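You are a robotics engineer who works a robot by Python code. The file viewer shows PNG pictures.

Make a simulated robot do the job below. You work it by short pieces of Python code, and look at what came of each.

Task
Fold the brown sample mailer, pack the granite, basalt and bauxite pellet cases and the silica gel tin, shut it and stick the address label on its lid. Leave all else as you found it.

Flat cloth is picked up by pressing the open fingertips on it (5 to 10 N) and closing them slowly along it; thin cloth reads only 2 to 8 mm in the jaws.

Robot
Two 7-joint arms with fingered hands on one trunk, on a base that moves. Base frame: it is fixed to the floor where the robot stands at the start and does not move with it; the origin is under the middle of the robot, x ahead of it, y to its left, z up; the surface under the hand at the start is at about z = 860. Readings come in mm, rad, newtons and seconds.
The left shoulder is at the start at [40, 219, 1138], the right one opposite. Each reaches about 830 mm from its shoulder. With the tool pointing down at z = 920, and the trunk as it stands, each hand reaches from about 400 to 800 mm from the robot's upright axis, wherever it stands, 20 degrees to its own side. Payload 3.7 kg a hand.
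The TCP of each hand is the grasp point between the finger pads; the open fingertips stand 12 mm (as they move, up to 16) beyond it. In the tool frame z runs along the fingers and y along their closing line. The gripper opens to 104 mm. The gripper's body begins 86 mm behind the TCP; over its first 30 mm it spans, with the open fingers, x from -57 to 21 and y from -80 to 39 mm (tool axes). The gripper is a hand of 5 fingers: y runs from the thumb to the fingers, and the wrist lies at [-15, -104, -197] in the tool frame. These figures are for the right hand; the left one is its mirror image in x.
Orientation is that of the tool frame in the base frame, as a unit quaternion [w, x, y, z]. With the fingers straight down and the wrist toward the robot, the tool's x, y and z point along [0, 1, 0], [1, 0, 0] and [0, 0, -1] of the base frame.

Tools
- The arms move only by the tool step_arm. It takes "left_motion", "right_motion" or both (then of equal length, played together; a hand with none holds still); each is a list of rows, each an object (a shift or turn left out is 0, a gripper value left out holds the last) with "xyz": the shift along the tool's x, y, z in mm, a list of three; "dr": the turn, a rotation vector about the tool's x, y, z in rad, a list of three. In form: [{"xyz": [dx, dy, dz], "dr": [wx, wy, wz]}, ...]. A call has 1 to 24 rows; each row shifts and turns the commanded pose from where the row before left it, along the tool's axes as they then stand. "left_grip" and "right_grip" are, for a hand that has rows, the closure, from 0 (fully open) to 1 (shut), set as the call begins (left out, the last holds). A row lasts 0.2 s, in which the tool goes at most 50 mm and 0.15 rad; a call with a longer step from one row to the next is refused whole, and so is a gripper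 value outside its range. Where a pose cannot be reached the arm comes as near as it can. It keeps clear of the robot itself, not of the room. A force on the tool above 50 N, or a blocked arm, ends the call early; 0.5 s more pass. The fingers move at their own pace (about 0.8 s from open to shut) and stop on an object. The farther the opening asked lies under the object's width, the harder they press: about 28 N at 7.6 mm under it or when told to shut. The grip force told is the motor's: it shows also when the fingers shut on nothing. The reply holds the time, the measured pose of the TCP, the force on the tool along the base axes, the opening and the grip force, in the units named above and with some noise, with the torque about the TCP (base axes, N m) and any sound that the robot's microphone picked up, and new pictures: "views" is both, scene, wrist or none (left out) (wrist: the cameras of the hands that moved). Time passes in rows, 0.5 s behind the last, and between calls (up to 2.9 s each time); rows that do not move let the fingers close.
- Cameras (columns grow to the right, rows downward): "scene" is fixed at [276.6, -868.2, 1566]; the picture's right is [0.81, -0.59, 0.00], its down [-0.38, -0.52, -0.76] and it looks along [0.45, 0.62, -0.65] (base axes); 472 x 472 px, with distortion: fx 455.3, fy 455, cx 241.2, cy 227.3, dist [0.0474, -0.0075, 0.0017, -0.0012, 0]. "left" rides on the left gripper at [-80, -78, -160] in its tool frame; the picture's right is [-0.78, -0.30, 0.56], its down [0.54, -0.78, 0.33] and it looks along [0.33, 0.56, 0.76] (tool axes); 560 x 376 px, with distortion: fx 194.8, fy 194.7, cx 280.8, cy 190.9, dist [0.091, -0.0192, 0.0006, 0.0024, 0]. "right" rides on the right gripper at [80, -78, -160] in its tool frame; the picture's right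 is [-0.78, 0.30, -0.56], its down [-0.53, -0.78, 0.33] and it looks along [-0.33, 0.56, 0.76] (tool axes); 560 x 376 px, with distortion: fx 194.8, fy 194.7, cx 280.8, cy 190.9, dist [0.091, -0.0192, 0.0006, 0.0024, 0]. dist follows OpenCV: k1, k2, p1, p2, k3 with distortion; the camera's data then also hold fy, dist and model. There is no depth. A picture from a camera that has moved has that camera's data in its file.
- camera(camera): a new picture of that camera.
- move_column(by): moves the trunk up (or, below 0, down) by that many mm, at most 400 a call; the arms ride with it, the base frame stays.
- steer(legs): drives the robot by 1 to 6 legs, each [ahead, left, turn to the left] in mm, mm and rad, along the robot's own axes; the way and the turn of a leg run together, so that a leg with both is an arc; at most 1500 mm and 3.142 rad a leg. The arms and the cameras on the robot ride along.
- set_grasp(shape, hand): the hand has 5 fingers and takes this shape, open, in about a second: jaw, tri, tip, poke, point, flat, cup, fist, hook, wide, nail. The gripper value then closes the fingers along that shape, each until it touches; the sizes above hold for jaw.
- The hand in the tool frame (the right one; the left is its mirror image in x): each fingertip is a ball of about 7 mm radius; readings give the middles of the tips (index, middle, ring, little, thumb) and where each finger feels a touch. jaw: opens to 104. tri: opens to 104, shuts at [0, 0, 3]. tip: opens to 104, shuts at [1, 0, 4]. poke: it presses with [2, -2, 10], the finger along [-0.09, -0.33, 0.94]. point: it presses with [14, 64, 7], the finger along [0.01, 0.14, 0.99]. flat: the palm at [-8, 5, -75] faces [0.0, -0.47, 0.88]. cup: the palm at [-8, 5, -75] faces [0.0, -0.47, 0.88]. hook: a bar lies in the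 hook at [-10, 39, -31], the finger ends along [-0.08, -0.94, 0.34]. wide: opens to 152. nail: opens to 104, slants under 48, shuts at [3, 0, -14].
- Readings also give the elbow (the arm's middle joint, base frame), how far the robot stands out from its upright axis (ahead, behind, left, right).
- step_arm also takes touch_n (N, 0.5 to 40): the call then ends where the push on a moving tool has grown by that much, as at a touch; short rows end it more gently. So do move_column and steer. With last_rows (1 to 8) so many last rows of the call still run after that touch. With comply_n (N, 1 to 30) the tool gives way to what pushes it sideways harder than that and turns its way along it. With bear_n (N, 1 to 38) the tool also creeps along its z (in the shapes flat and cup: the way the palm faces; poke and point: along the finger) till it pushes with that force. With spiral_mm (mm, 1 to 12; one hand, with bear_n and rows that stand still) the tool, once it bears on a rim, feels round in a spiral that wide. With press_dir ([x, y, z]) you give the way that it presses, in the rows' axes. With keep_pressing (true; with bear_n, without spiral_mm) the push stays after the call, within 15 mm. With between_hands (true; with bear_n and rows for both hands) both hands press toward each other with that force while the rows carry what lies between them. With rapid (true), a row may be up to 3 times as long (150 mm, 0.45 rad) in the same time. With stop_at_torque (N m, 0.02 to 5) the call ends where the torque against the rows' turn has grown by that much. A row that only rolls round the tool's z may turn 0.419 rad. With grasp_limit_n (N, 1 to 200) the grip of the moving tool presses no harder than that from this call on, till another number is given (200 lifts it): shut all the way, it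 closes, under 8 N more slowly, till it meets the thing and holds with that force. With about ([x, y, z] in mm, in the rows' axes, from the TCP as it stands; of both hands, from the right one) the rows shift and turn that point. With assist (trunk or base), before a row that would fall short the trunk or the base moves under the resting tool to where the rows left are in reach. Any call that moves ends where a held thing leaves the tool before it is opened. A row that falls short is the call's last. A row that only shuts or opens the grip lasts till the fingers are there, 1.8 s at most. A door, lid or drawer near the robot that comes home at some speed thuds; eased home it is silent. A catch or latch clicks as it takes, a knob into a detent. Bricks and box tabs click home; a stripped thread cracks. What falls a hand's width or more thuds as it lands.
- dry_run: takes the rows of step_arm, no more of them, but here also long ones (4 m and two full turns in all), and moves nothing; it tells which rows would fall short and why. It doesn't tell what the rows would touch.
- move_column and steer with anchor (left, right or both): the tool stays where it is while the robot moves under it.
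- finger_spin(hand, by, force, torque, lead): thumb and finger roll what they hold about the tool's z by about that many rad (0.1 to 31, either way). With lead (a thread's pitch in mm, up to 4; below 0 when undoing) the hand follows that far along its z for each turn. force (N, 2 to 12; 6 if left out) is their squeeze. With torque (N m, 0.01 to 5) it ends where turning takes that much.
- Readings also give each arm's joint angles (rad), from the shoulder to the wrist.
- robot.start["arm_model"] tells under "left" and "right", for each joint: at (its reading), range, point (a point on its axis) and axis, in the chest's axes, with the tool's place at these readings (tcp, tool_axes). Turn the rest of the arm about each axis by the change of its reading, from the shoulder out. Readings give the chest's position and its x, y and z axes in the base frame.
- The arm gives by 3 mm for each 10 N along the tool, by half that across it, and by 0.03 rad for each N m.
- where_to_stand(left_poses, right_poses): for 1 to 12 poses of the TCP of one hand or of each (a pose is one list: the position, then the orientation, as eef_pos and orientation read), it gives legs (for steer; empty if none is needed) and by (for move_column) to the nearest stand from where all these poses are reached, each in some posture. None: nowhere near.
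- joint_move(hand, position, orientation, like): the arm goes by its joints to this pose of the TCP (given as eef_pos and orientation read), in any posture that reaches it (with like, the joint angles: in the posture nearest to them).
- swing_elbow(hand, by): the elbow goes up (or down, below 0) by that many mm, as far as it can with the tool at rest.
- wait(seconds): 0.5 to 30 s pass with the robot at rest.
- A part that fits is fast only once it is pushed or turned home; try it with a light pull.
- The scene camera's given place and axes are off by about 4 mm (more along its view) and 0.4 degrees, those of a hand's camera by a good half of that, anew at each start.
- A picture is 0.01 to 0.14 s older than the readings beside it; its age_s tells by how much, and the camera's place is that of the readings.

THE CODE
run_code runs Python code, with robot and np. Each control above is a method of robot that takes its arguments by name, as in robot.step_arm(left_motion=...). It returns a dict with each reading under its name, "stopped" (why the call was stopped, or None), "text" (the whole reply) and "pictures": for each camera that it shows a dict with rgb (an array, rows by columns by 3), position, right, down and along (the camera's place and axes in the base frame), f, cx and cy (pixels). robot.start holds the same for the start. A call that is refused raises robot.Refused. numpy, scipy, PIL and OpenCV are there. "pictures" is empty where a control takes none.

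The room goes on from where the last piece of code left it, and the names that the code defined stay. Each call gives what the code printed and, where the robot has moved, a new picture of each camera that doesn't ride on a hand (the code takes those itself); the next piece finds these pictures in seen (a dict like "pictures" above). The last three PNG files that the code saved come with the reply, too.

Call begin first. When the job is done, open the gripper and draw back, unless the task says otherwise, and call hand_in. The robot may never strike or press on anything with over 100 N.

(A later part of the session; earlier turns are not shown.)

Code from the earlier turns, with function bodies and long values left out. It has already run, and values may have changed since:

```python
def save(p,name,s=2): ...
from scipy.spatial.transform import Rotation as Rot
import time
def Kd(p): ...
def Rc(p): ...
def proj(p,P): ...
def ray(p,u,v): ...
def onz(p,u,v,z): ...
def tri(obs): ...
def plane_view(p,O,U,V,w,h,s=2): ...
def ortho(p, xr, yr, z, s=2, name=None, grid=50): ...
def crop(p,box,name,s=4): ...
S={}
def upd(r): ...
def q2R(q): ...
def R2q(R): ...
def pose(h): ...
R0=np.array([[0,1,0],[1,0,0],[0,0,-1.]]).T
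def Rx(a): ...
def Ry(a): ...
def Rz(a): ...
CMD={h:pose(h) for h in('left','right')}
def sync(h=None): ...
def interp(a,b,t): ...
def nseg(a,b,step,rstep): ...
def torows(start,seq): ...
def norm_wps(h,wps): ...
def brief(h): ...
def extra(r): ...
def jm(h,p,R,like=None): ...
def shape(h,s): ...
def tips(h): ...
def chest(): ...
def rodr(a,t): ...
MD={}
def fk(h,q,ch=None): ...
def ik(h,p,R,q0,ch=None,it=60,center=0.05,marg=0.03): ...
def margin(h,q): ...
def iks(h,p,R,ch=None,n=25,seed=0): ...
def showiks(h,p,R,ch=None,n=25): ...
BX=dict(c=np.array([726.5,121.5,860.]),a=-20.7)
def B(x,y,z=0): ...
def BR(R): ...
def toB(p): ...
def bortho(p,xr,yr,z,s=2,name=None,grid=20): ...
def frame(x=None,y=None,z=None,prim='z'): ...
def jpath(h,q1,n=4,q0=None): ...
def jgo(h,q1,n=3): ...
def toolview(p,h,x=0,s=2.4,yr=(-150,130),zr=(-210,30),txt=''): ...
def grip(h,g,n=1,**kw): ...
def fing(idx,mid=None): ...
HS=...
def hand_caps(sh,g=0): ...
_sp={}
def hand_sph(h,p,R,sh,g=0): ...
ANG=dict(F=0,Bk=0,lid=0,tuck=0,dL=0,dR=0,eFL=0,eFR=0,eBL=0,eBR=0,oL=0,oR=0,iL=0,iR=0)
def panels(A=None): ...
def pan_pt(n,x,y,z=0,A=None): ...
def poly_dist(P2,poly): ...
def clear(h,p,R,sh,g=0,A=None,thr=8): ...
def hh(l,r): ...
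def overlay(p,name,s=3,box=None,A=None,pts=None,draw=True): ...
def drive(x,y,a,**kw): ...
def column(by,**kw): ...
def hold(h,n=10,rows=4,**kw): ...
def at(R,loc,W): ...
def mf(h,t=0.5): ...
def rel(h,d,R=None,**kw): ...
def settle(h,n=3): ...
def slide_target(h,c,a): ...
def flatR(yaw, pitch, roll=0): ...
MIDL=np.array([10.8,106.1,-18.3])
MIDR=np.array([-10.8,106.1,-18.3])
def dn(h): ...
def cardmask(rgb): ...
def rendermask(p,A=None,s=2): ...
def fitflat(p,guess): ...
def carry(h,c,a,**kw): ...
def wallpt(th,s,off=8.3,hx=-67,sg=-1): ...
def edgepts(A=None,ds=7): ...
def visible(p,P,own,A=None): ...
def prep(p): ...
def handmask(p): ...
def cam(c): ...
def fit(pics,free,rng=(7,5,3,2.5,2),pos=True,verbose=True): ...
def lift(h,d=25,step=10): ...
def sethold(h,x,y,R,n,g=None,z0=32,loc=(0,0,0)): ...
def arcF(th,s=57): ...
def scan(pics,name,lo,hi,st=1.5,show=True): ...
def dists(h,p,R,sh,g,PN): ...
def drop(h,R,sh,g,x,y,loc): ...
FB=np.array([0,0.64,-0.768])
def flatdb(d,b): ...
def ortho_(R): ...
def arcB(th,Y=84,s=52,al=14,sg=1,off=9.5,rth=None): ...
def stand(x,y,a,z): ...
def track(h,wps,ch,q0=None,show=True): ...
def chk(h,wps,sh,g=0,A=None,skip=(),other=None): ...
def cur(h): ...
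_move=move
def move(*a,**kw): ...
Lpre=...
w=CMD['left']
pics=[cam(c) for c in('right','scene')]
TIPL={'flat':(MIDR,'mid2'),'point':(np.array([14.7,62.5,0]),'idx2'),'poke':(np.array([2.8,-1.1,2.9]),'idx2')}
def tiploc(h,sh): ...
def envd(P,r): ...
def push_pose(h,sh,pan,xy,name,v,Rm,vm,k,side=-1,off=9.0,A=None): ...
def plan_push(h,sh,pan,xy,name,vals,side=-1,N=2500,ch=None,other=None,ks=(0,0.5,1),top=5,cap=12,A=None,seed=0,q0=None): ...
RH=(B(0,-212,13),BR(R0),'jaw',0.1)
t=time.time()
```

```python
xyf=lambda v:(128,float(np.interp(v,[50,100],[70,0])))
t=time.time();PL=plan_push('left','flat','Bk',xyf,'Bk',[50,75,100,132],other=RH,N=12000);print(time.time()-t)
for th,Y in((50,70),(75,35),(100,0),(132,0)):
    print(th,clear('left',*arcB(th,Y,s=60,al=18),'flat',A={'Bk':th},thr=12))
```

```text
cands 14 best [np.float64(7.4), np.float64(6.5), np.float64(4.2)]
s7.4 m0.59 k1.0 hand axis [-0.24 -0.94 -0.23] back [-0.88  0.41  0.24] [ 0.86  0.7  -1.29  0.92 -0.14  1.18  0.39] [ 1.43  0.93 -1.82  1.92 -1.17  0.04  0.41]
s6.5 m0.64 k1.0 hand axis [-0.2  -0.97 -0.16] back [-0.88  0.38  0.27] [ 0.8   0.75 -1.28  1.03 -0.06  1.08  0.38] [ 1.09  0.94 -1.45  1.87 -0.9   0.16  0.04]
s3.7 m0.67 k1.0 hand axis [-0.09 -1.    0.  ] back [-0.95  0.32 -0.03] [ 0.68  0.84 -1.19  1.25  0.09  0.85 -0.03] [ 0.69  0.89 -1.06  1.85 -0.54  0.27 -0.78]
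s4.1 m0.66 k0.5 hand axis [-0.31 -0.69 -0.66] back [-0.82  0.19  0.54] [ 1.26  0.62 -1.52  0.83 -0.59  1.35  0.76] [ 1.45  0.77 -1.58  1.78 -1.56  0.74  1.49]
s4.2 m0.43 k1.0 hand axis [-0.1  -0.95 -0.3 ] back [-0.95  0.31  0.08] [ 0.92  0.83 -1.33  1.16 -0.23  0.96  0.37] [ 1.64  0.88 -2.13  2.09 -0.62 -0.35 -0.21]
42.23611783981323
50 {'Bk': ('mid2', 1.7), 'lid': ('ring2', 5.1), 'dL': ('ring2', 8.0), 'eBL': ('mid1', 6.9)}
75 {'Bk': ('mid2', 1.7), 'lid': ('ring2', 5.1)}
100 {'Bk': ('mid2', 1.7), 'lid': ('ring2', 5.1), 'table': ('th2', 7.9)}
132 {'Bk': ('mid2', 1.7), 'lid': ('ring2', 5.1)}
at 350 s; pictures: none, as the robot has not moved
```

```python
_lift=lift
def lift(h,d=25,step=10):
    _move(**{h:[(CMD[h][0]+[0,0,d+S[h+'_wrist_force'][2]*0.6],None)]},step=step,quiet=True);settle(h,2)
lift('right',25)
RR=BR(R0)@Rx(-0.3)
W=[(B(-15,0,125),None),(B(-20,-200,125),BR(Rz(30)@R0)),(B(0,-212,50),RR)]
assert chk('right',W,'jaw',0.3)>8
move(right=W,quiet=True,rg=0.15);sethold('right',0,-212,RR,28)
def aB(t):return arcB(t,float(np.interp(t,[50,100],[70,0])),s=60,al=18)
W=[(aB(42)[0]+[0,100,0],aB(42)[1]),aB(44)]
assert chk('left',W,'flat')>3
move(left=W,step=20,quiet=True)
for a,b in((50,75),(75,95),(95,110),(110,126)):
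    move(left=[aB(t) for t in np.linspace(a,b,4)],step=8,rstep=0.07,quiet=True);print(b,mf('left',0.5),S['right_mean force'])
pics=[cam(c) for c in('right','scene')];scan(pics,'Bk',105,140);fit(pics,['Bk','lid'],rng=(4,3,2));overlay(pics[1],'s.png',5,(0,0,240,270));overlay(pics[0],'r.png',2.5)
move(left=[aB(t) for t in (115,100,85,75)],step=8,rstep=0.07,quiet=True);print(mf('left'))
pics=[cam(c) for c in('right','scene')];scan(pics,'Bk',70,110);fit(pics,['Bk','lid','F'],rng=(4,3,2));overlay(pics[0],'r2.png',2.5);
```

```text
!! off right [ -0.7   0.  -12.5]
right [(35.4, 'base', 'mid2'), (48.1, 'eFR', 'th2'), (36.7, 'iR', 'mid2')]
  STOP: stopped in row 10 (right hand): the force on the tool changed by as much as was asked; the commanded pose now lies on the row's line, as far along as the tool got
['right_touch: [-, [-8.4, 51.6, 12.3], -, -, [3.6, -60.8, 9.0]]', "right joints allow a turn about the tool's z of: [3.142, -1.745]"] R p=[553.2  30.4 872.2] err=[0. 0. 0.] rerr=0.0 F=[-2.9, 0.5, 28.5] gap=86.1 gf=0.1 [-1.09, 0.01, 19.81]
[[53.0, -208.0, 8.0], [53.0, -225.0, 7.0], [55.0, -242.0, 12.0], [53.0, -257.0, 28.0], [-53.0, -214.0, 7.0]]
left [(20.2, 'eBL', 'mid2'), (11.8, 'table', 'idx2')]
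75 (array([ 1.55, -0.1 , -0.98]), [None, [6.6, 110.5, -27.4], None, None, None]) [-6.82, -0.45, 29.03]
  !! off left [-0.7 13.5 -0.2]
95 (array([ 1.74, 27.09,  1.59]), [None, [6.8, 109.8, -24.9], None, None, [-54.7, 56.4, -42.9]]) [-4.73, -2.78, 27.57]
  STOP: stopped in row 4 (left hand): the force on the tool passed its limit at 52 N (the readings are from after the stop); the commanded pose is now the measured one
Traceback (most recent call last):
  File "code54", line 15, in <module>
    move(left=[aB(t) for t in np.linspace(a,b,4)],step=8,rstep=0.07,quiet=True);print(b,mf('left',0.5),S['right_mean force'])
    ~~~~^^^^^^^^^^^^^^^^^^^^^^^^^^^^^^^^^^^^^^^^^^^^^^^^^^^^^^^^^^^^^^^^^^^^^^^
  File "code48", line 5, in move
    if not kw.get('dry') and ('out of reach' in r['text'] or (r['stopped'] and 'touch_n' not in kw)): raise RuntimeError('move fell short: '+' | '.join(extra(r)))
                                                                                                      ^^^^^^^^^^^^^^^^^^^^^^^^^^^^^^^^^^^^^^^^^^^^^^^^^^^^^^^^^^^^
RuntimeError: move fell short: left_touch: [-, [13.0, 117.0, -22.1], -, -, -] | right_touch: [-, [-5.6, 57.8, 11.8], -, -, [2.1, -53.7, 10.5]] | left joints allow a turn about the tool's z of: [1.047, -3.84] | stops so far: 1, the hardest at 52 N | stopped in row 4 (left hand): the force on the tool passed its limit at 52 N (the readings are from after the stop); the commanded pose is now the measured one
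at 372 s; hardest force stop 52 N; pictures: scene
```

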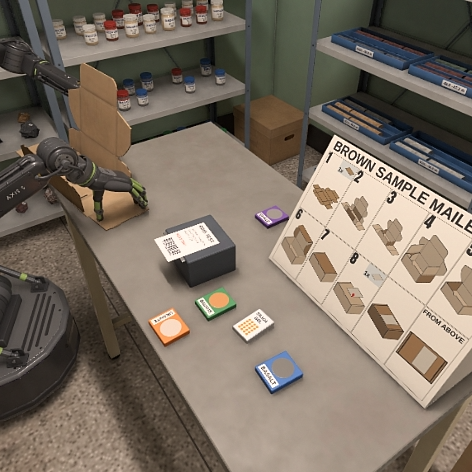

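```python
print(brief('left'),brief('right'));print(toB(tips('left')),S['left_fingertips']);print(toB(tips('right')))
pics=[cam(c) for c in('right','scene','left')];scan(pics[:2],'Bk',60,120);fit(pics[:2],['Bk','lid','F'],rng=(5,4,3,2));overlay(pics[1],'s.png',5,(0,0,240,270));overlay(pics[0],'r.png',2.5);overlay(pics[2],'l.png',2.5)
def gmove(left=None,right=None,guard=10,**kw):
    kw.setdefault('quiet',True);kw.setdefault('step',8);kw.setdefault('rstep',0.07)
    r=_move(left=left,right=right,touch_n=guard,**kw)
    if r['stopped'] or 'out of reach' in r['text']: raise RuntimeError('guard: '+' | '.join(extra(r))+str([brief(h) for h,w in(('left',left),('right',right)) if w]))
    return r
```

```text
L p=[714.8 304.2 914.8] err=[0. 0. 0.] rerr=0.0 F=[1.9, -0.5, 0.5] gap=0.0 gf=0.1 R p=[552.9  21.7 874.5] err=[-0.3 -8.7  2.3] rerr=1.1 F=[-1.3, -0.8, 10.1] gap=90.6 gf=0.0
[[ 79.19  27.6   32.63]
 [ 67.71  20.85  50.56]
 [ 75.04  24.49  76.43]
 [ 87.01  44.84 101.15]
 [106.94  62.57  22.39]] [[-10.8, 97.1, -23.7], [8.4, 108.5, -23.7], [33.3, 97.7, -23.7], [55.6, 74.9, -36.0], [-25.5, 57.1, -40.5]]
[[  52.   -216.91    8.87]
 [  57.91 -232.91    9.06]
 [  53.99 -250.57   13.48]
 [  52.46 -265.43   29.89]
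 [ -47.51 -216.58    8.94]]
scan Bk [(82.5, 9.5), (99.0, 7.1), (111.0, 2.6)]
fit {'x': '532.8±0.2', 'y': '246.0±0.1', 'a': '5.5±0.1', 'Bk': '81.9±0.4', 'lid': '-5.8±0.7', 'F': '89.7±0.5'} n [155, 263] mad 0.57
at 372 s; pictures: s.png, r.png, l.png
```

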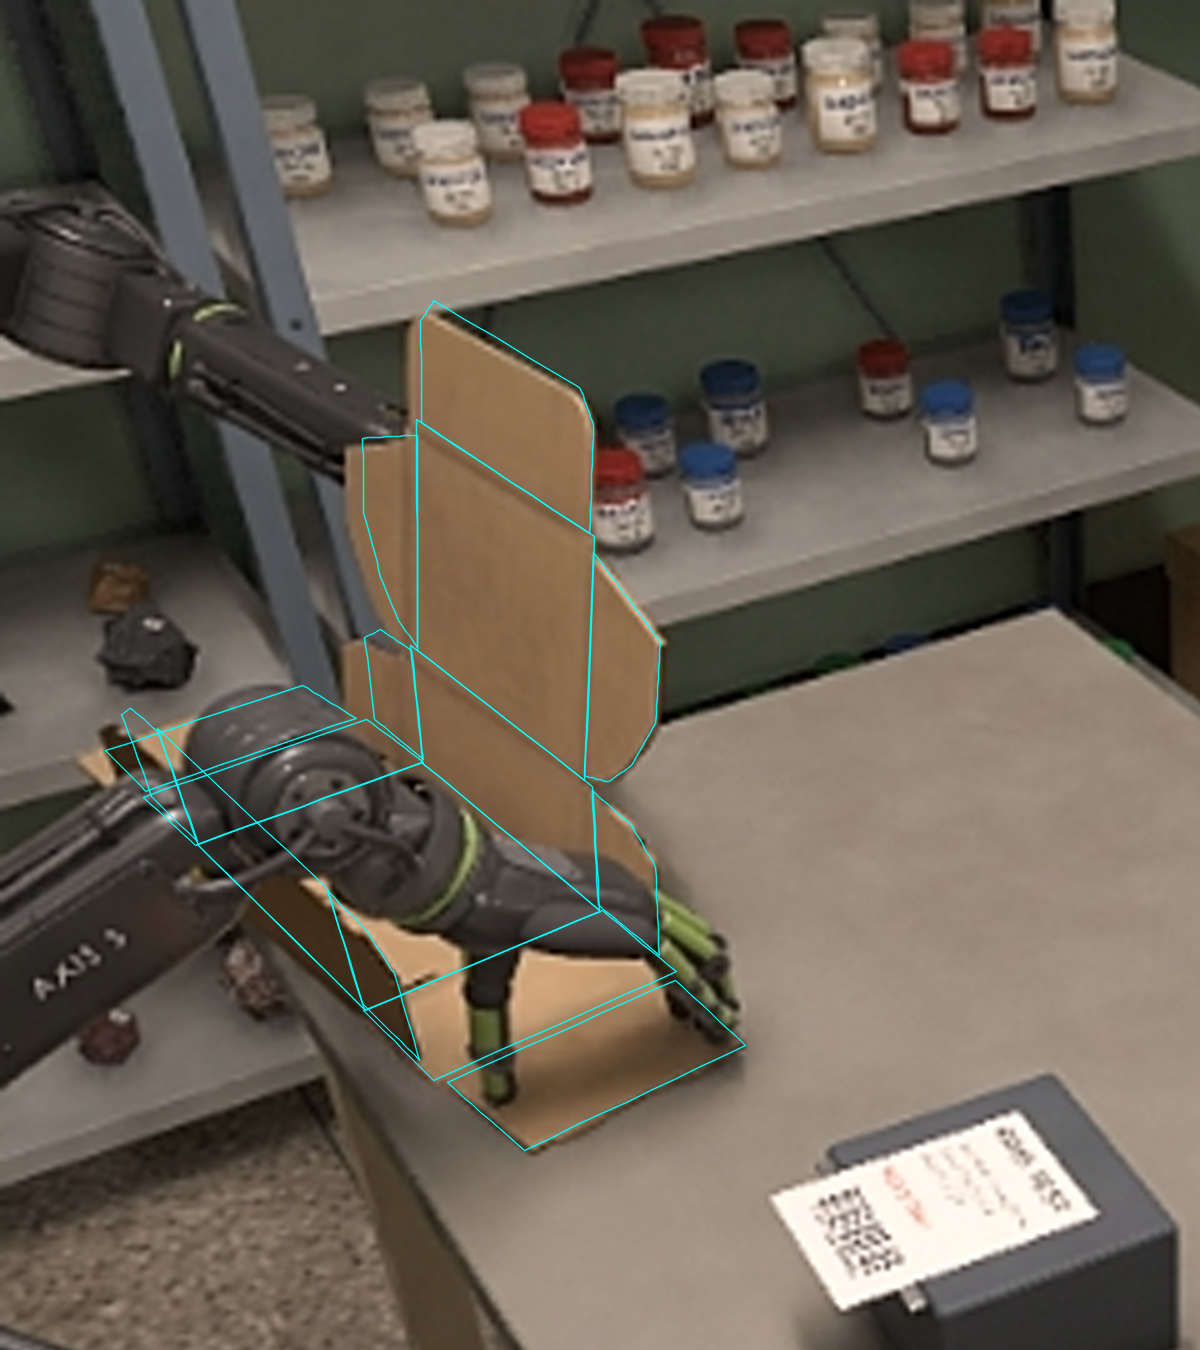

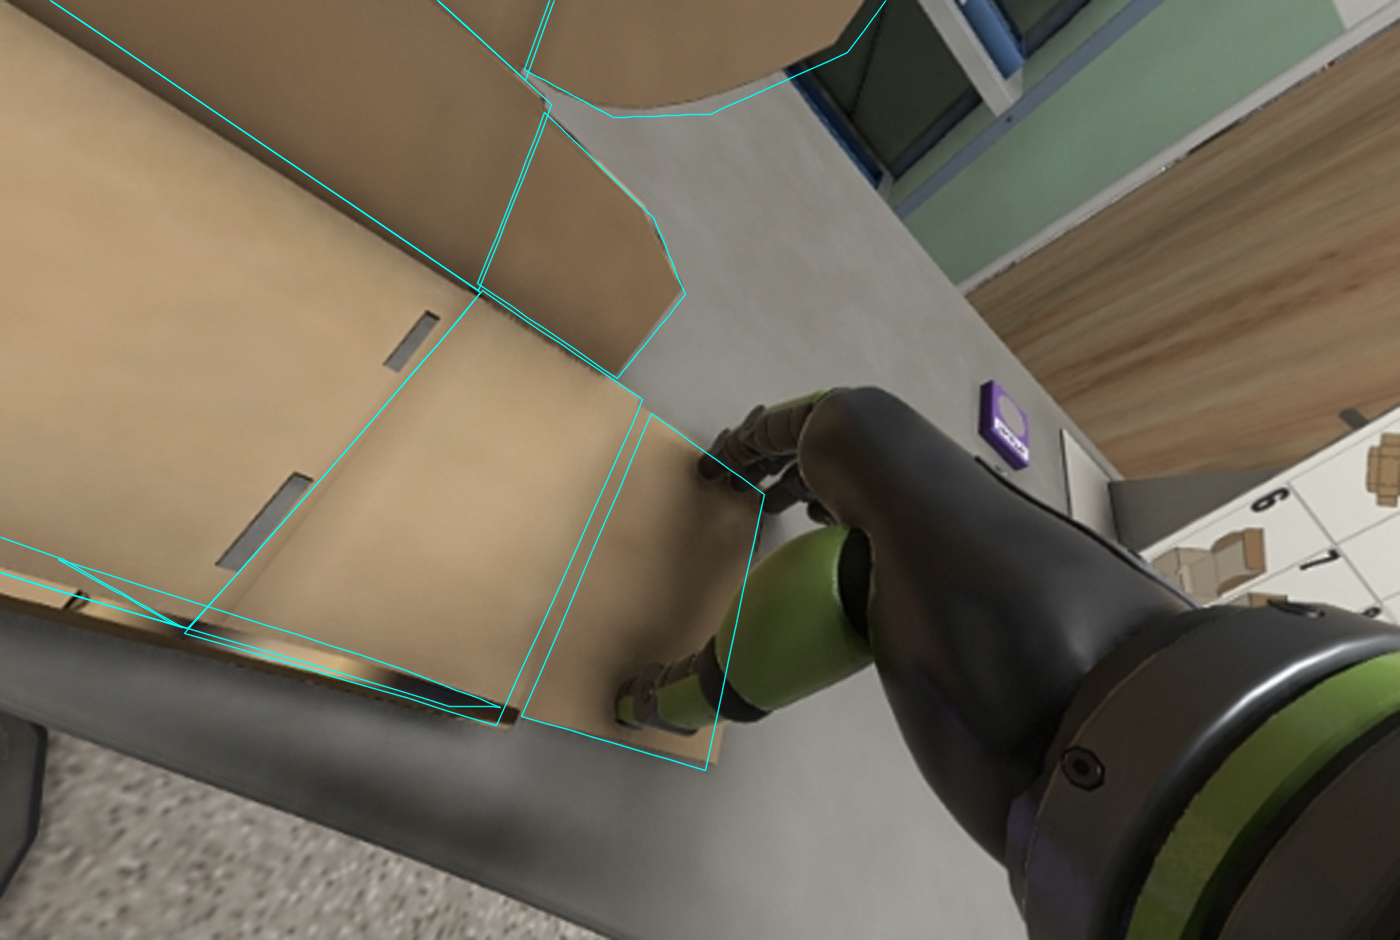

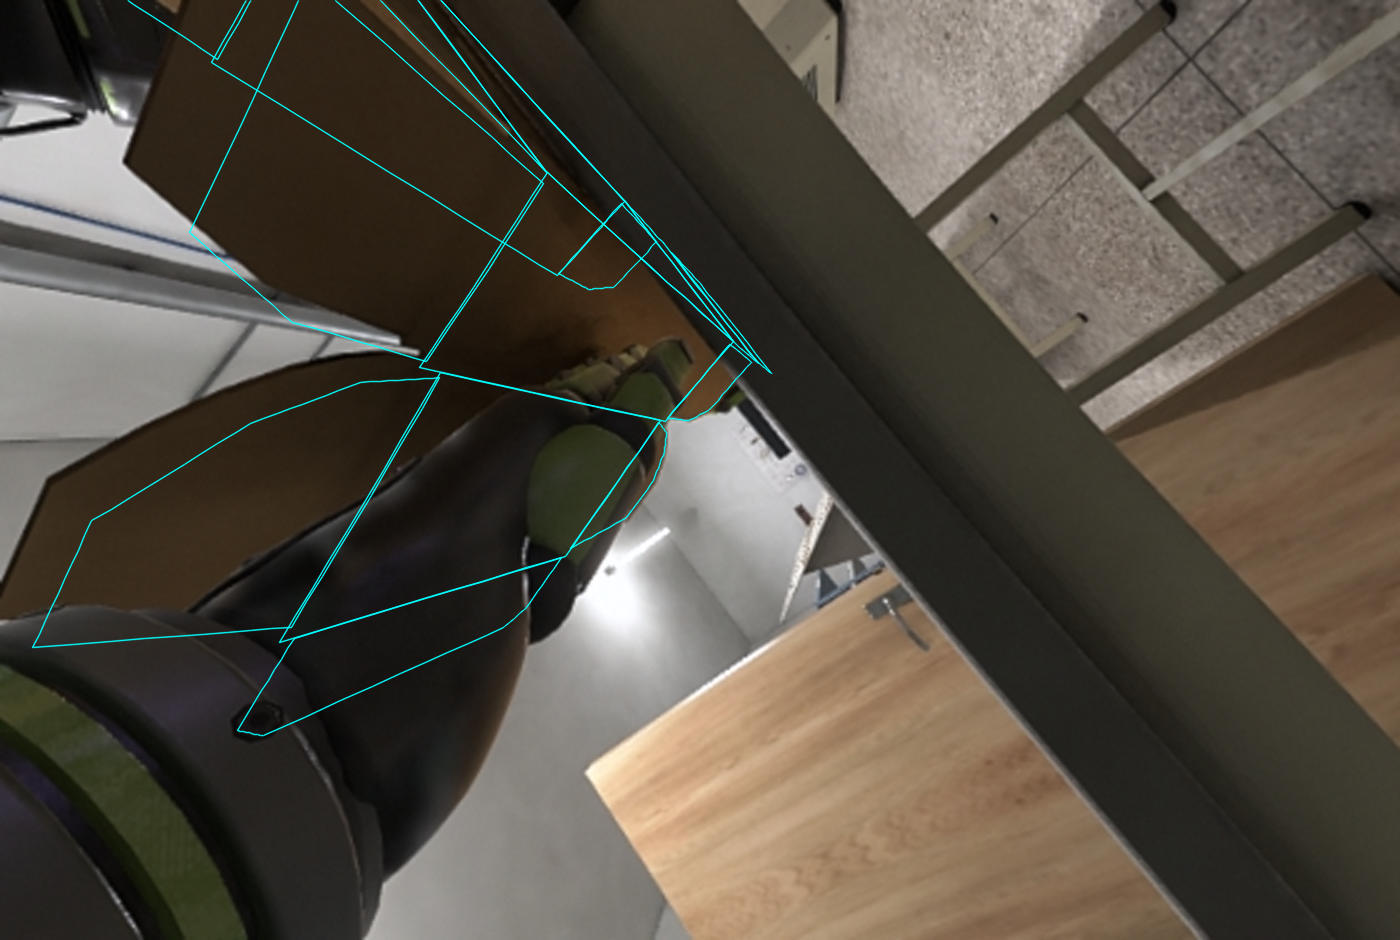

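```python
settle('left',2)
gmove(left=[(CMD['left'][0]+[25,10,12],None),(CMD['left'][0]+[45,110,30],None)],step=10)
r=grip('left',0,3);print(S['left_fingertips'],brief('left'))
BX['a']=7;BX['c'][:2]=[529,243]
pics=[cam(c) for c in('right','scene')];scan(pics,'Bk',45,90);fit(pics,['Bk','lid','F'],rng=(8,6,4,3,2));overlay(pics[1],'s.png',5,(0,0,240,270));overlay(pics[0],'r.png',2.5);
```

```text
[[-12.4, 97.0, -25.6], [10.8, 104.4, -16.1], [33.3, 97.7, -23.7], [55.6, 74.9, -36.0], [-39.8, 56.7, -47.0]] L p=[757.2 422.1 947.2] err=[-3.3  2.2  2.8] rerr=0.0 F=[-1.2, -0.1, 0.3] gap=0.0 gf=0.0
scan Bk [(72.0, 18.1), (52.5, 3.5), (48.0, 3.2)]
fit {'x': '521.5±0.2', 'y': '244.1±0.1', 'a': '8.3±0.1', 'Bk': '66.6±0.5', 'lid': '-3.9±0.9', 'F': '91.5±0.2'} n [183, 356] mad 0.47
at 385 s; pictures: scene, s.png, r.png
```

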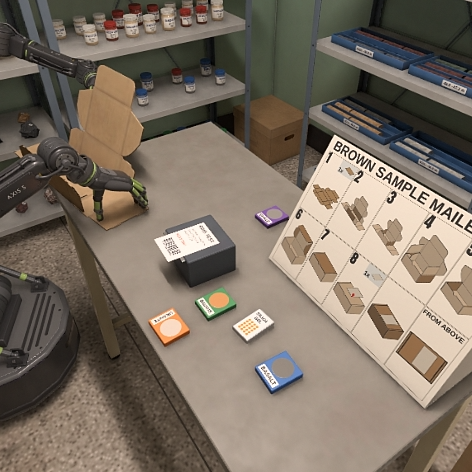

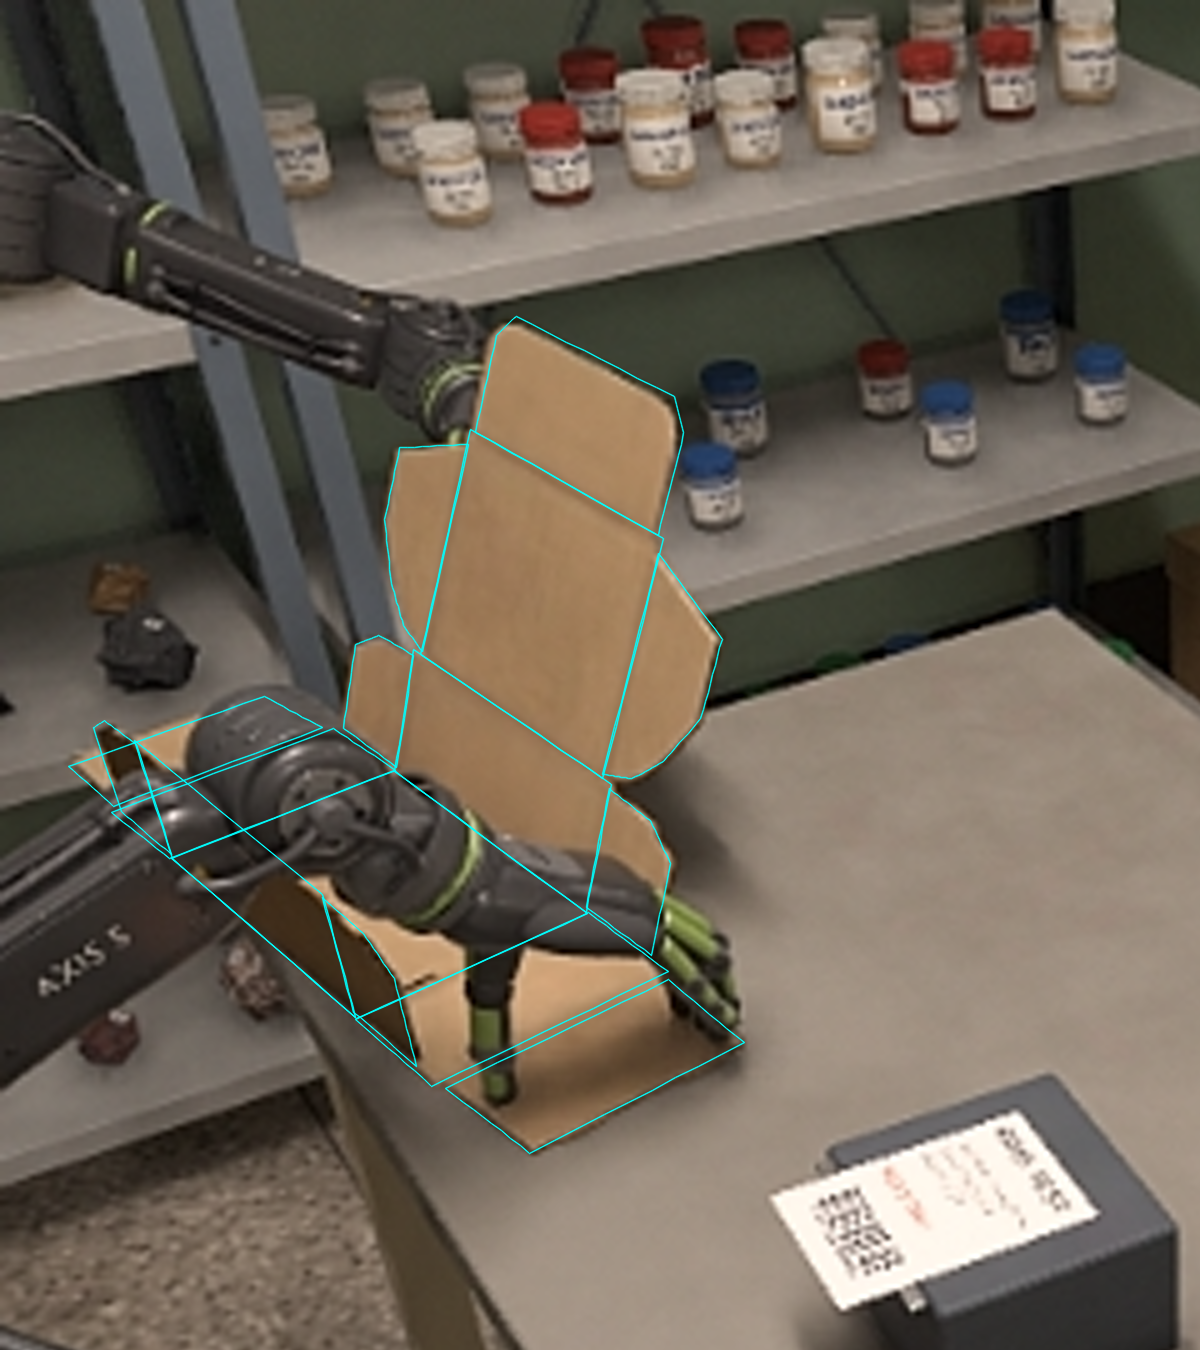

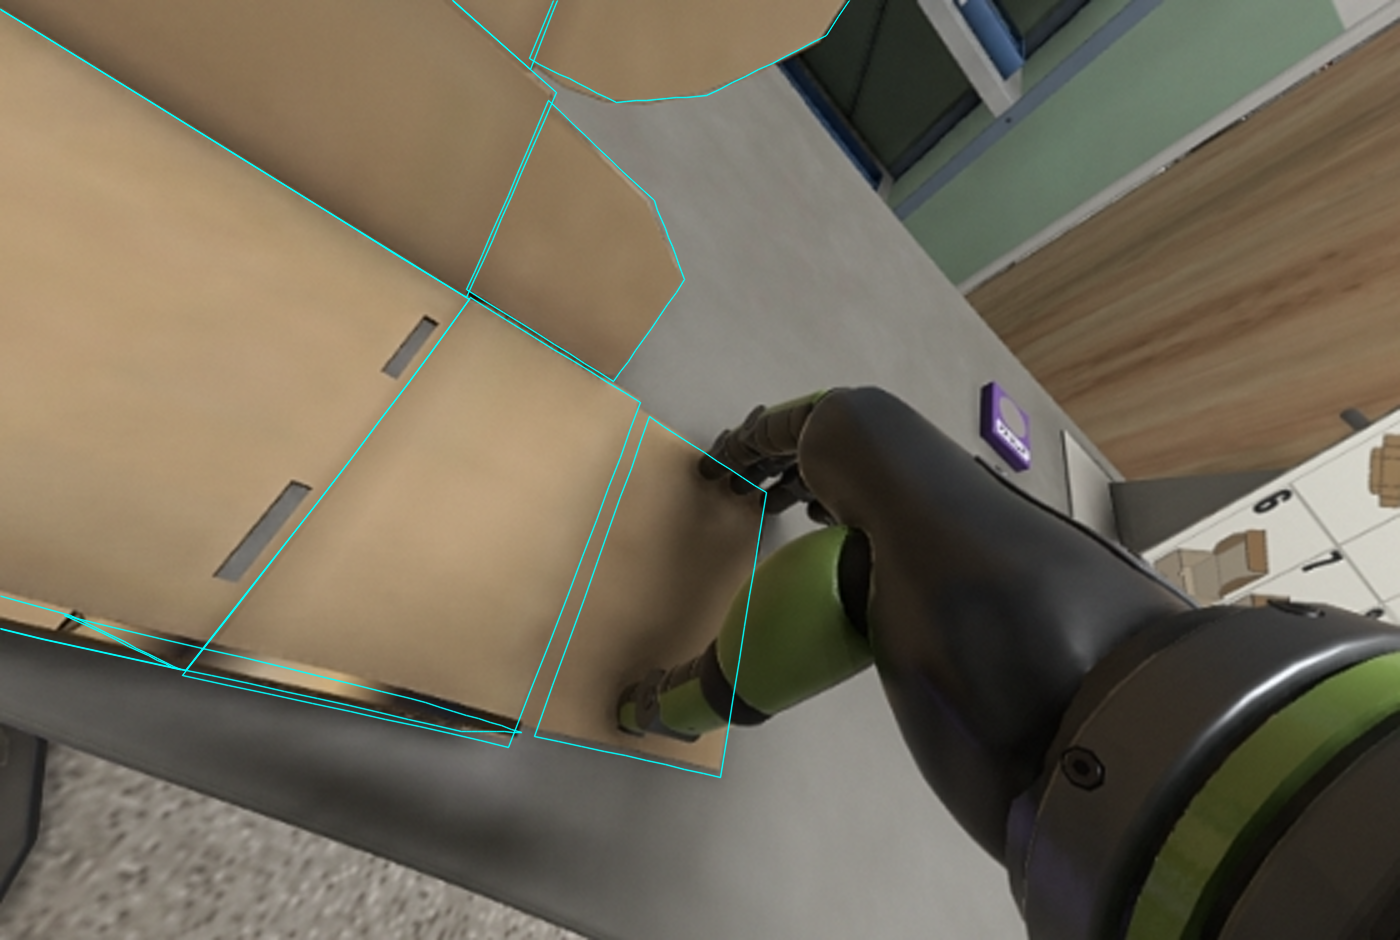

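```python
F_,T_=HS[('flat',0)];HS[('flat',0)]=(F_,[(27,5,-73),(39,35,-58),(46,57,-46)]);_sp.clear()
def plan_push(h,sh,pan,xy,name,vals,side=-1,N=1200,ch=None,other=None,ks=(0,0.5,1),top=4,cap=14,A=None,seed=0,q0=None,nref=14,it=60):
    vm=(vals[0]+vals[-1])/2;rs=np.random.RandomState(seed);PNs=[panels({**(A or {}),name:v}) for v in vals];Tm=panels({**(A or {}),name:vm})[pan][0]
    Q=Rz(BX['a']);loc=tiploc(h,sh);chh=ch or chest();shp=fk(h,MD[h]['at'],chh)[2][1]
    OS=hand_sph('left' if h=='right' else 'right',*other) if other else None
    rvs=[Rot.from_matrix(PN[pan][0][1]@Tm[1].T).as_rotvec() for PN in PNs]
    Ws=[B(*(PN[pan][0][0]+PN[pan][0][1]@np.array([*(xy(v) if callable(xy) else xy),side*9.]))) for PN,v in zip(PNs,vals)]
    wl=np.array([15 if h=='left' else -15,-104,-197.])
    def score(Rm,k,lim):
        sc=cap;L=[]
        for rv,W in zip(rvs,Ws):
            R=Q@Rot.from_rotvec(rv*k).as_matrix()@Rm;p=W-R@loc;wr=p+R@wl;dd=np.linalg.norm(wr-shp)
            sc=min(sc,(570-dd)/2,(dd-280)/2)
            if sc<lim:return sc
            P,r,nm=hand_sph(h,p,R,sh,0);t,dsp=envd(P,r);sc=min(sc,t.min()-3,dsp.min());L.append((p,R,P,r))
            if sc<lim:return sc
        for PN,W,(p,R,P,r) in zip(PNs,Ws,L):
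            d,_,_,_=dists(h,p,R,sh,0,PN);dist=np.linalg.norm(P-W,axis=1)
            for n,x in d.items():
                if n==pan:x=np.where(dist<5,99,x+np.maximum(0,cap*(1-dist/70)))
                elif True:x=x+np.maximum(0,6*(1-dist/50))
                sc=min(sc,x.min())
            if OS is not None:sc=min(sc,(np.linalg.norm(P[::2,None]-OS[0][None,::2],axis=2)-r[::2,None]-OS[1][None,::2]).min()-8)
            if sc<lim:return sc
        return sc
    c0=[]
    for Rm in Rot.random(N,random_state=seed).as_matrix():
        k=ks[rs.randint(len(ks))];s=score(Rm,k,-14)
        if s>-14:c0.append((s,Rm,k))
    c0.sort(key=lambda c:-c[0]);q0=np.array(S[h+'_joint angles']) if q0 is None else q0
    def ikm(Rm,k):
        W=[push_pose(h,sh,pan,xy,name,v,Rm,vm,k,side,A=A) for v in vals];q=q0;m=9;qs=[]
        for w in W:
            q,ep,er=ik(h,*w,q,chh,it=40);qs.append(q);m=min(m,margin(h,q).min() if ep<2 and er<0.02 else -1)
            if m<0:break
        return m,qs
    out=[];n=0
    for s,Rm,k in c0[:80]:
        if ikm(Rm,k)[0]<0.05:continue
        for i in range(it):
            if s>=cap:break
            R2=Rot.from_rotvec(rs.randn(3)*0.14*(1-i/it*0.7)).as_matrix()@Rm;k2=float(np.clip(k+rs.randn()*0.08,min(ks),max(ks)));s2=score(R2,k2,s)
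            if s2>s:s,Rm,k=s2,R2,k2
        m,qs=ikm(Rm,k)
        if m>0.1:out.append((s+min(m,0.6)*14-np.abs(qs[0]-q0).max(),s,m,Rm,k,qs))
        n+=1
        if n>=nref:break
    out.sort(key=lambda c:-c[0]);print('cands',len(c0),len(out))
    for o in out[:top]:print('s%.1f m%.2f k%.1f'%(o[1],o[2],o[4]),'axis',(o[3]@np.array([0,.6,.8])).round(2),'back',(o[3]@FB).round(2),o[5][0],o[5][-1])
    return [(lambda v,o=o,**kw:push_pose(h,sh,pan,kw.pop('xy',xy),name,v,o[3],vm,o[4],side,A=A,**kw),o[5]) for o in out[:top]]
ANG['lid']=-2;ANG['Bk']=66
RH=(B(0,-212,13),BR(R0),'jaw',0.1)
t=time.time();PL=plan_push('left','flat','Bk',(126,-45),'Bk',[62,85,105,132],other=RH,N=4000);print(time.time()-t,S['left_joint angles'])
```

```text
cands 267 14
s9.6 m0.58 k0.7 axis [-0.23 -0.73 -0.65] back [-0.88  0.23  0.41] [ 1.31  0.56 -1.62  1.05 -0.55  0.94  0.85] [ 1.51  0.68 -1.68  1.93 -2.11  0.73  2.  ]
s9.5 m0.56 k0.7 axis [-0.21 -0.7  -0.68] back [-0.89  0.2   0.41] [ 1.34  0.55 -1.65  1.05 -0.57  0.96  0.92] [ 1.52  0.65 -1.67  1.95 -2.15  0.82  2.07]
s8.6 m0.62 k0.6 axis [-0.25 -0.72 -0.65] back [-0.87  0.21  0.45] [ 1.33  0.57 -1.64  1.08 -0.57  0.92  0.89] [ 1.53  0.68 -1.7   1.89 -1.99  0.68  1.96]
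s9.5 m0.53 k0.7 axis [-0.2  -0.78 -0.59] back [-0.9   0.26  0.35] [ 1.28  0.62 -1.61  1.14 -0.53  0.83  0.79] [ 1.41  0.71 -1.6   1.99 -2.27  0.73  2.  ]
35.0647029876709 [0.794, 1.131, -1.129, 1.499, -0.099, 0.824, -0.422]
at 385 s; pictures: none, as the robot has not moved
```

```python
def sethold(h,x,y,R,n,g=None,z0=32,loc=(0,0,0)):
    kw={} if g is None else {h[0]+'g':g}
    gmove(**{h:[at(R,loc,B(x,y,z0))]},step=20,guard=5,**kw)
    _move(**{h:[at(R,loc,B(x,y,-2))]},step=3,touch_n=3,quiet=True)
    hold(h,n,5);print(toB(tips(h)).round().tolist())
lift('right',20);sethold('right',0,-212,BR(R0)@Rx(-0.8),30)
pics=[cam(c) for c in('right','scene')];fit(pics,['Bk'],rng=(3,2))
f=PL[0][0];w=f(60)
W=[(w[0]+BR(np.eye(3))@np.array([45,130,10]),w[1]),(w[0]+BR(np.eye(3))@np.array([25,0,0]),w[1]),w]
c=chk('left',W,'flat');r=move(left=W+[f(t) for t in(80,100,120,132)],dry=True)
assert c>3 and 'every row' in r['text']
gmove(left=W,step=20,guard=5)
for a,b in((66,85),(85,100),(100,115),(115,127)):
    gmove(left=[f(t) for t in np.linspace(a,b,4)]);print(b,mf('left',0.5),S['right_mean force'])
    if b==100:
        pics=[cam(c) for c in('right','scene')];scan(pics,'Bk',85,110);fit(pics,['Bk'],rng=(4,3,2))
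pics=[cam(c) for c in('right','scene')];scan(pics,'Bk',105,140);fit(pics,['Bk','lid'],rng=(4,3,2));overlay(pics[1],'s.png',5,(0,0,240,270));overlay(pics[0],'r.png',2.5)
gmove(left=[f(t) for t in (115,100,85,75)]);print(mf('left'))
pics=[cam(c) for c in('right','scene')];scan(pics,'Bk',70,110);fit(pics,['Bk','lid','F'],rng=(4,3,2));overlay(pics[0],'r2.png',2.5);
```

```text
STOP: stopped in row 10 (right hand): the force on the tool changed by as much as was asked; the commanded pose now lies on the row's line, as far along as the tool got
['right_touch: [-, [-8.0, 50.1, 11.8], -, -, [2.0, -60.9, 8.9]]', "right joints allow a turn about the tool's z of: [1.745, -1.745]", 'stops so far: 1, the hardest at 52 N'] R p=[555.9  36.2 872. ] err=[0. 0. 0.] rerr=0.0 F=[-0.5, 0.0, 30.7] gap=88.5 gf=0.0 [-0.29, -0.27, 20.77]
[[55.0, -205.0, 7.0], [53.0, -221.0, 7.0], [56.0, -239.0, 12.0], [55.0, -254.0, 28.0], [-50.0, -212.0, 6.0]]
fit {'x': '520.8±0.2', 'y': '243.3±0.1', 'a': '8.3±0.1', 'Bk': '65.7±0.2'} n [189, 369] mad 0.50
left [(31.9, 'dL', 'ring2'), (18.1, 'table', 'th2'), (6.6, 'Bk', 'mid2')]
every row is in reach
left fingertips at the last pose, as now bent (base frame): [[561.0, 229.0, 906.0], [561.0, 205.0, 914.0], [559.0, 197.0, 937.0], [565.0, 199.0, 970.0], [574.0, 280.0, 917.0]]
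85 (array([ 1.83, -0.25, -0.36]), [None, [6.6, 115.2, -22.4], None, None, None]) [-3.71, 0.72, 31.37]
100 (array([1.87, 0.13, 0.88]), [None, [6.0, 113.3, -16.4], None, None, None]) [-3.53, 0.58, 30.84]
scan Bk [(103.0, 19.2)]
fit {'x': '521.3±0.2', 'y': '244.2±0.1', 'a': '8.5±0.1', 'Bk': '103.6±0.1'} n [193, 275] mad 0.47
115 (array([ 2.64, -0.07,  0.68]), [None, [7.1, 117.5, -23.8], None, None, None]) [-2.75, 0.62, 31.21]
127 (array([ 2.94, -0.31,  0.7 ]), [[-16.2, 103.9, -23.0], [6.4, 113.7, -17.7], None, None, None]) [-1.49, 0.05, 29.79]
scan Bk [(127.5, 22.0), (114.0, 4.3), (105.0, 2.5)]
fit {'x': '521.6±0.2', 'y': '243.2±0.2', 'a': '8.6±0.1', 'Bk': '128.8±0.1', 'lid': '-5.1±0.2'} n [197, 232] mad 0.51
(array([ 0.42, -0.11, -0.25]), None)
scan Bk [(95.5, 22.9), (80.5, 6.0)]
fit {'x': '522.2±0.2', 'y': '243.5±0.1', 'a': '8.6±0.1', 'Bk': '93.9±0.2', 'lid': '0.4±0.4', 'F': '90.5±0.1'} n [213, 324] mad 0.40
at 418 s; pictures: scene, s.png, r.png, r2.png
```

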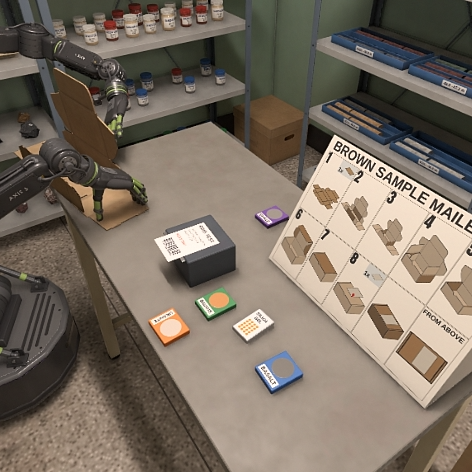

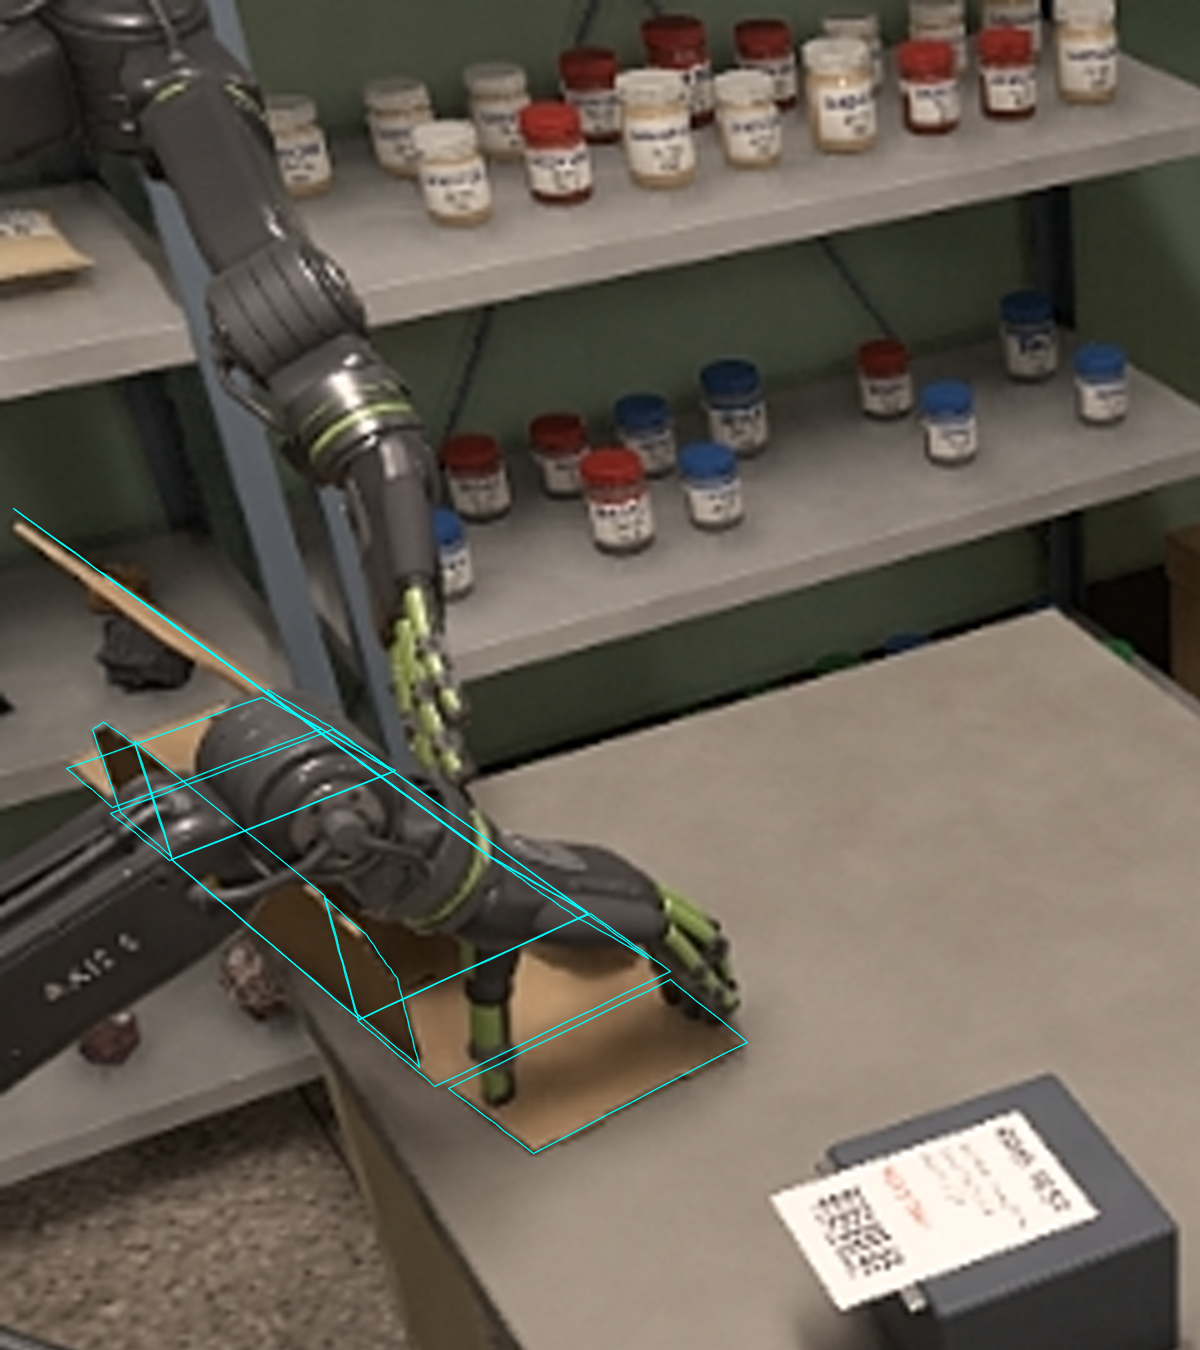

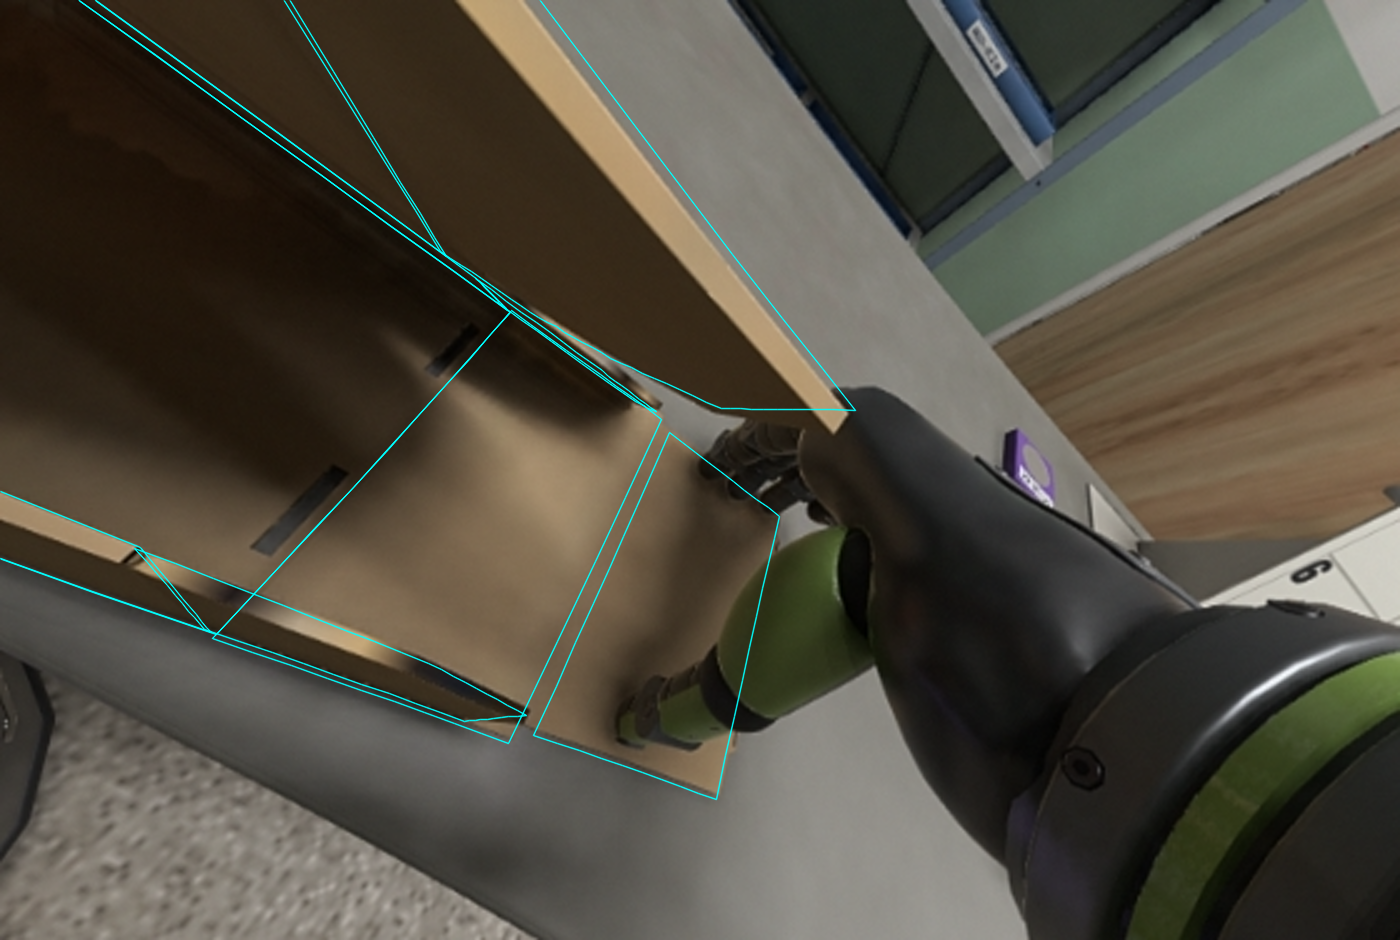

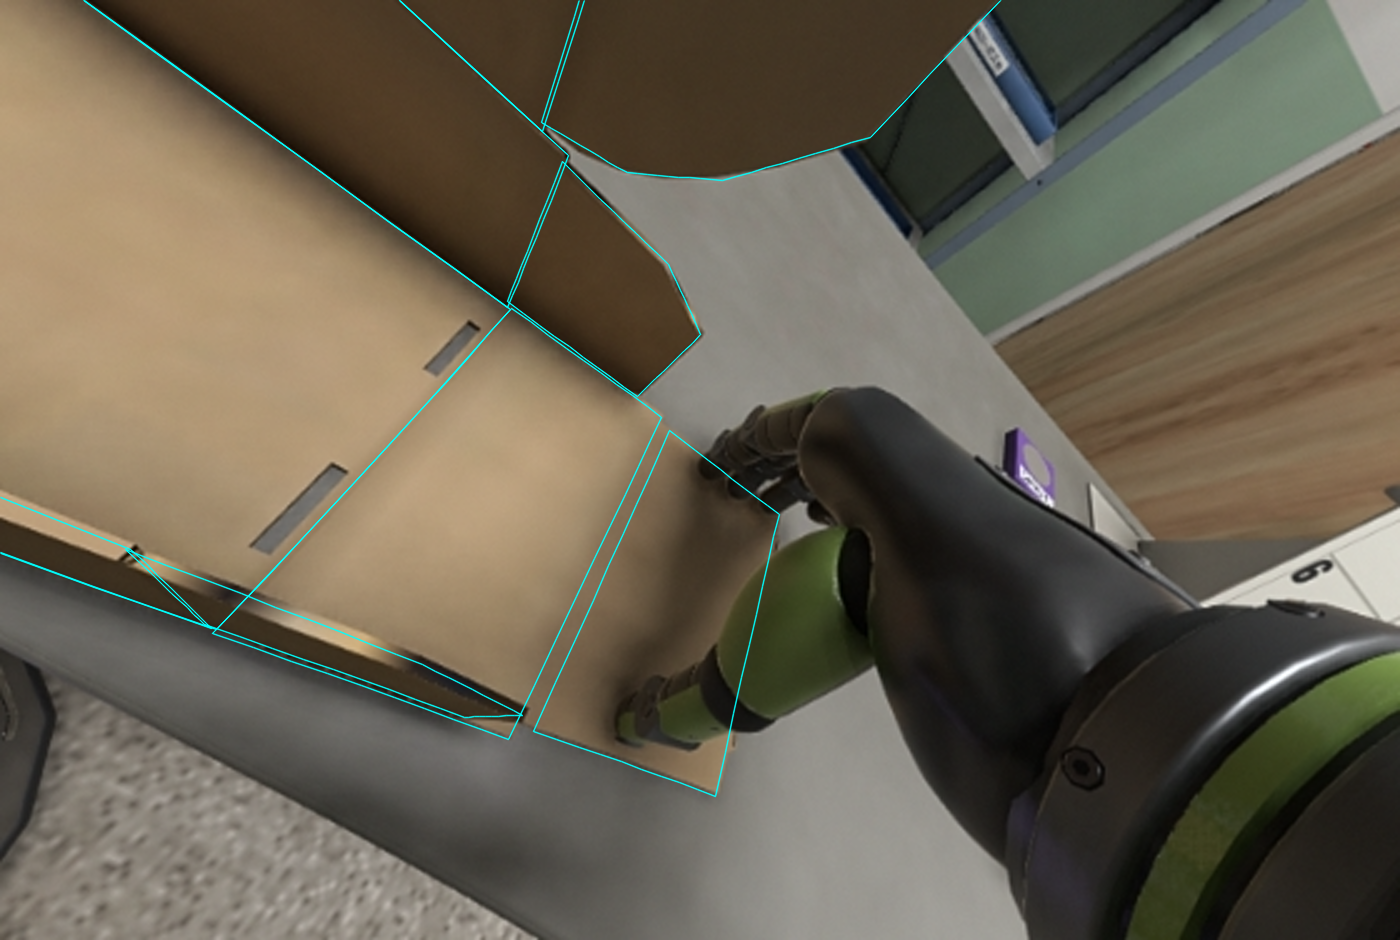

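```python
w=CMD['left'];W=[(w[0]+BR(np.eye(3))@np.array([25,30,20]),w[1]),(w[0]+BR(np.eye(3))@np.array([30,260,60]),w[1])]
assert chk('left',W,'flat')>10
move(left=W,step=25,quiet=True)
RH=cur('right')
PL=plan_push('left','flat','lid',(170,-20),'Bk',[100,75,45],side=1,other=RH,N=1500,ks=(0,0.3));print(S['left_joint angles'])
```

```text
left [(25.0, 'Bk', 'idx2'), (45.1, 'Bk', 'idx2')]
cands 212 1
s14.0 m0.23 k0.3 axis [ 0.38 -0.4  -0.83] back [0.81 0.34 0.48] [ 1.64  0.05 -1.7   2.01  0.95 -1.67  2.77] [ 1.44  0.37 -1.43  1.87  1.02 -1.5   2.34]
[1.225, 1.365, -1.365, 1.665, -0.688, 1.122, 0.826]
at 421 s; pictures: scene
```

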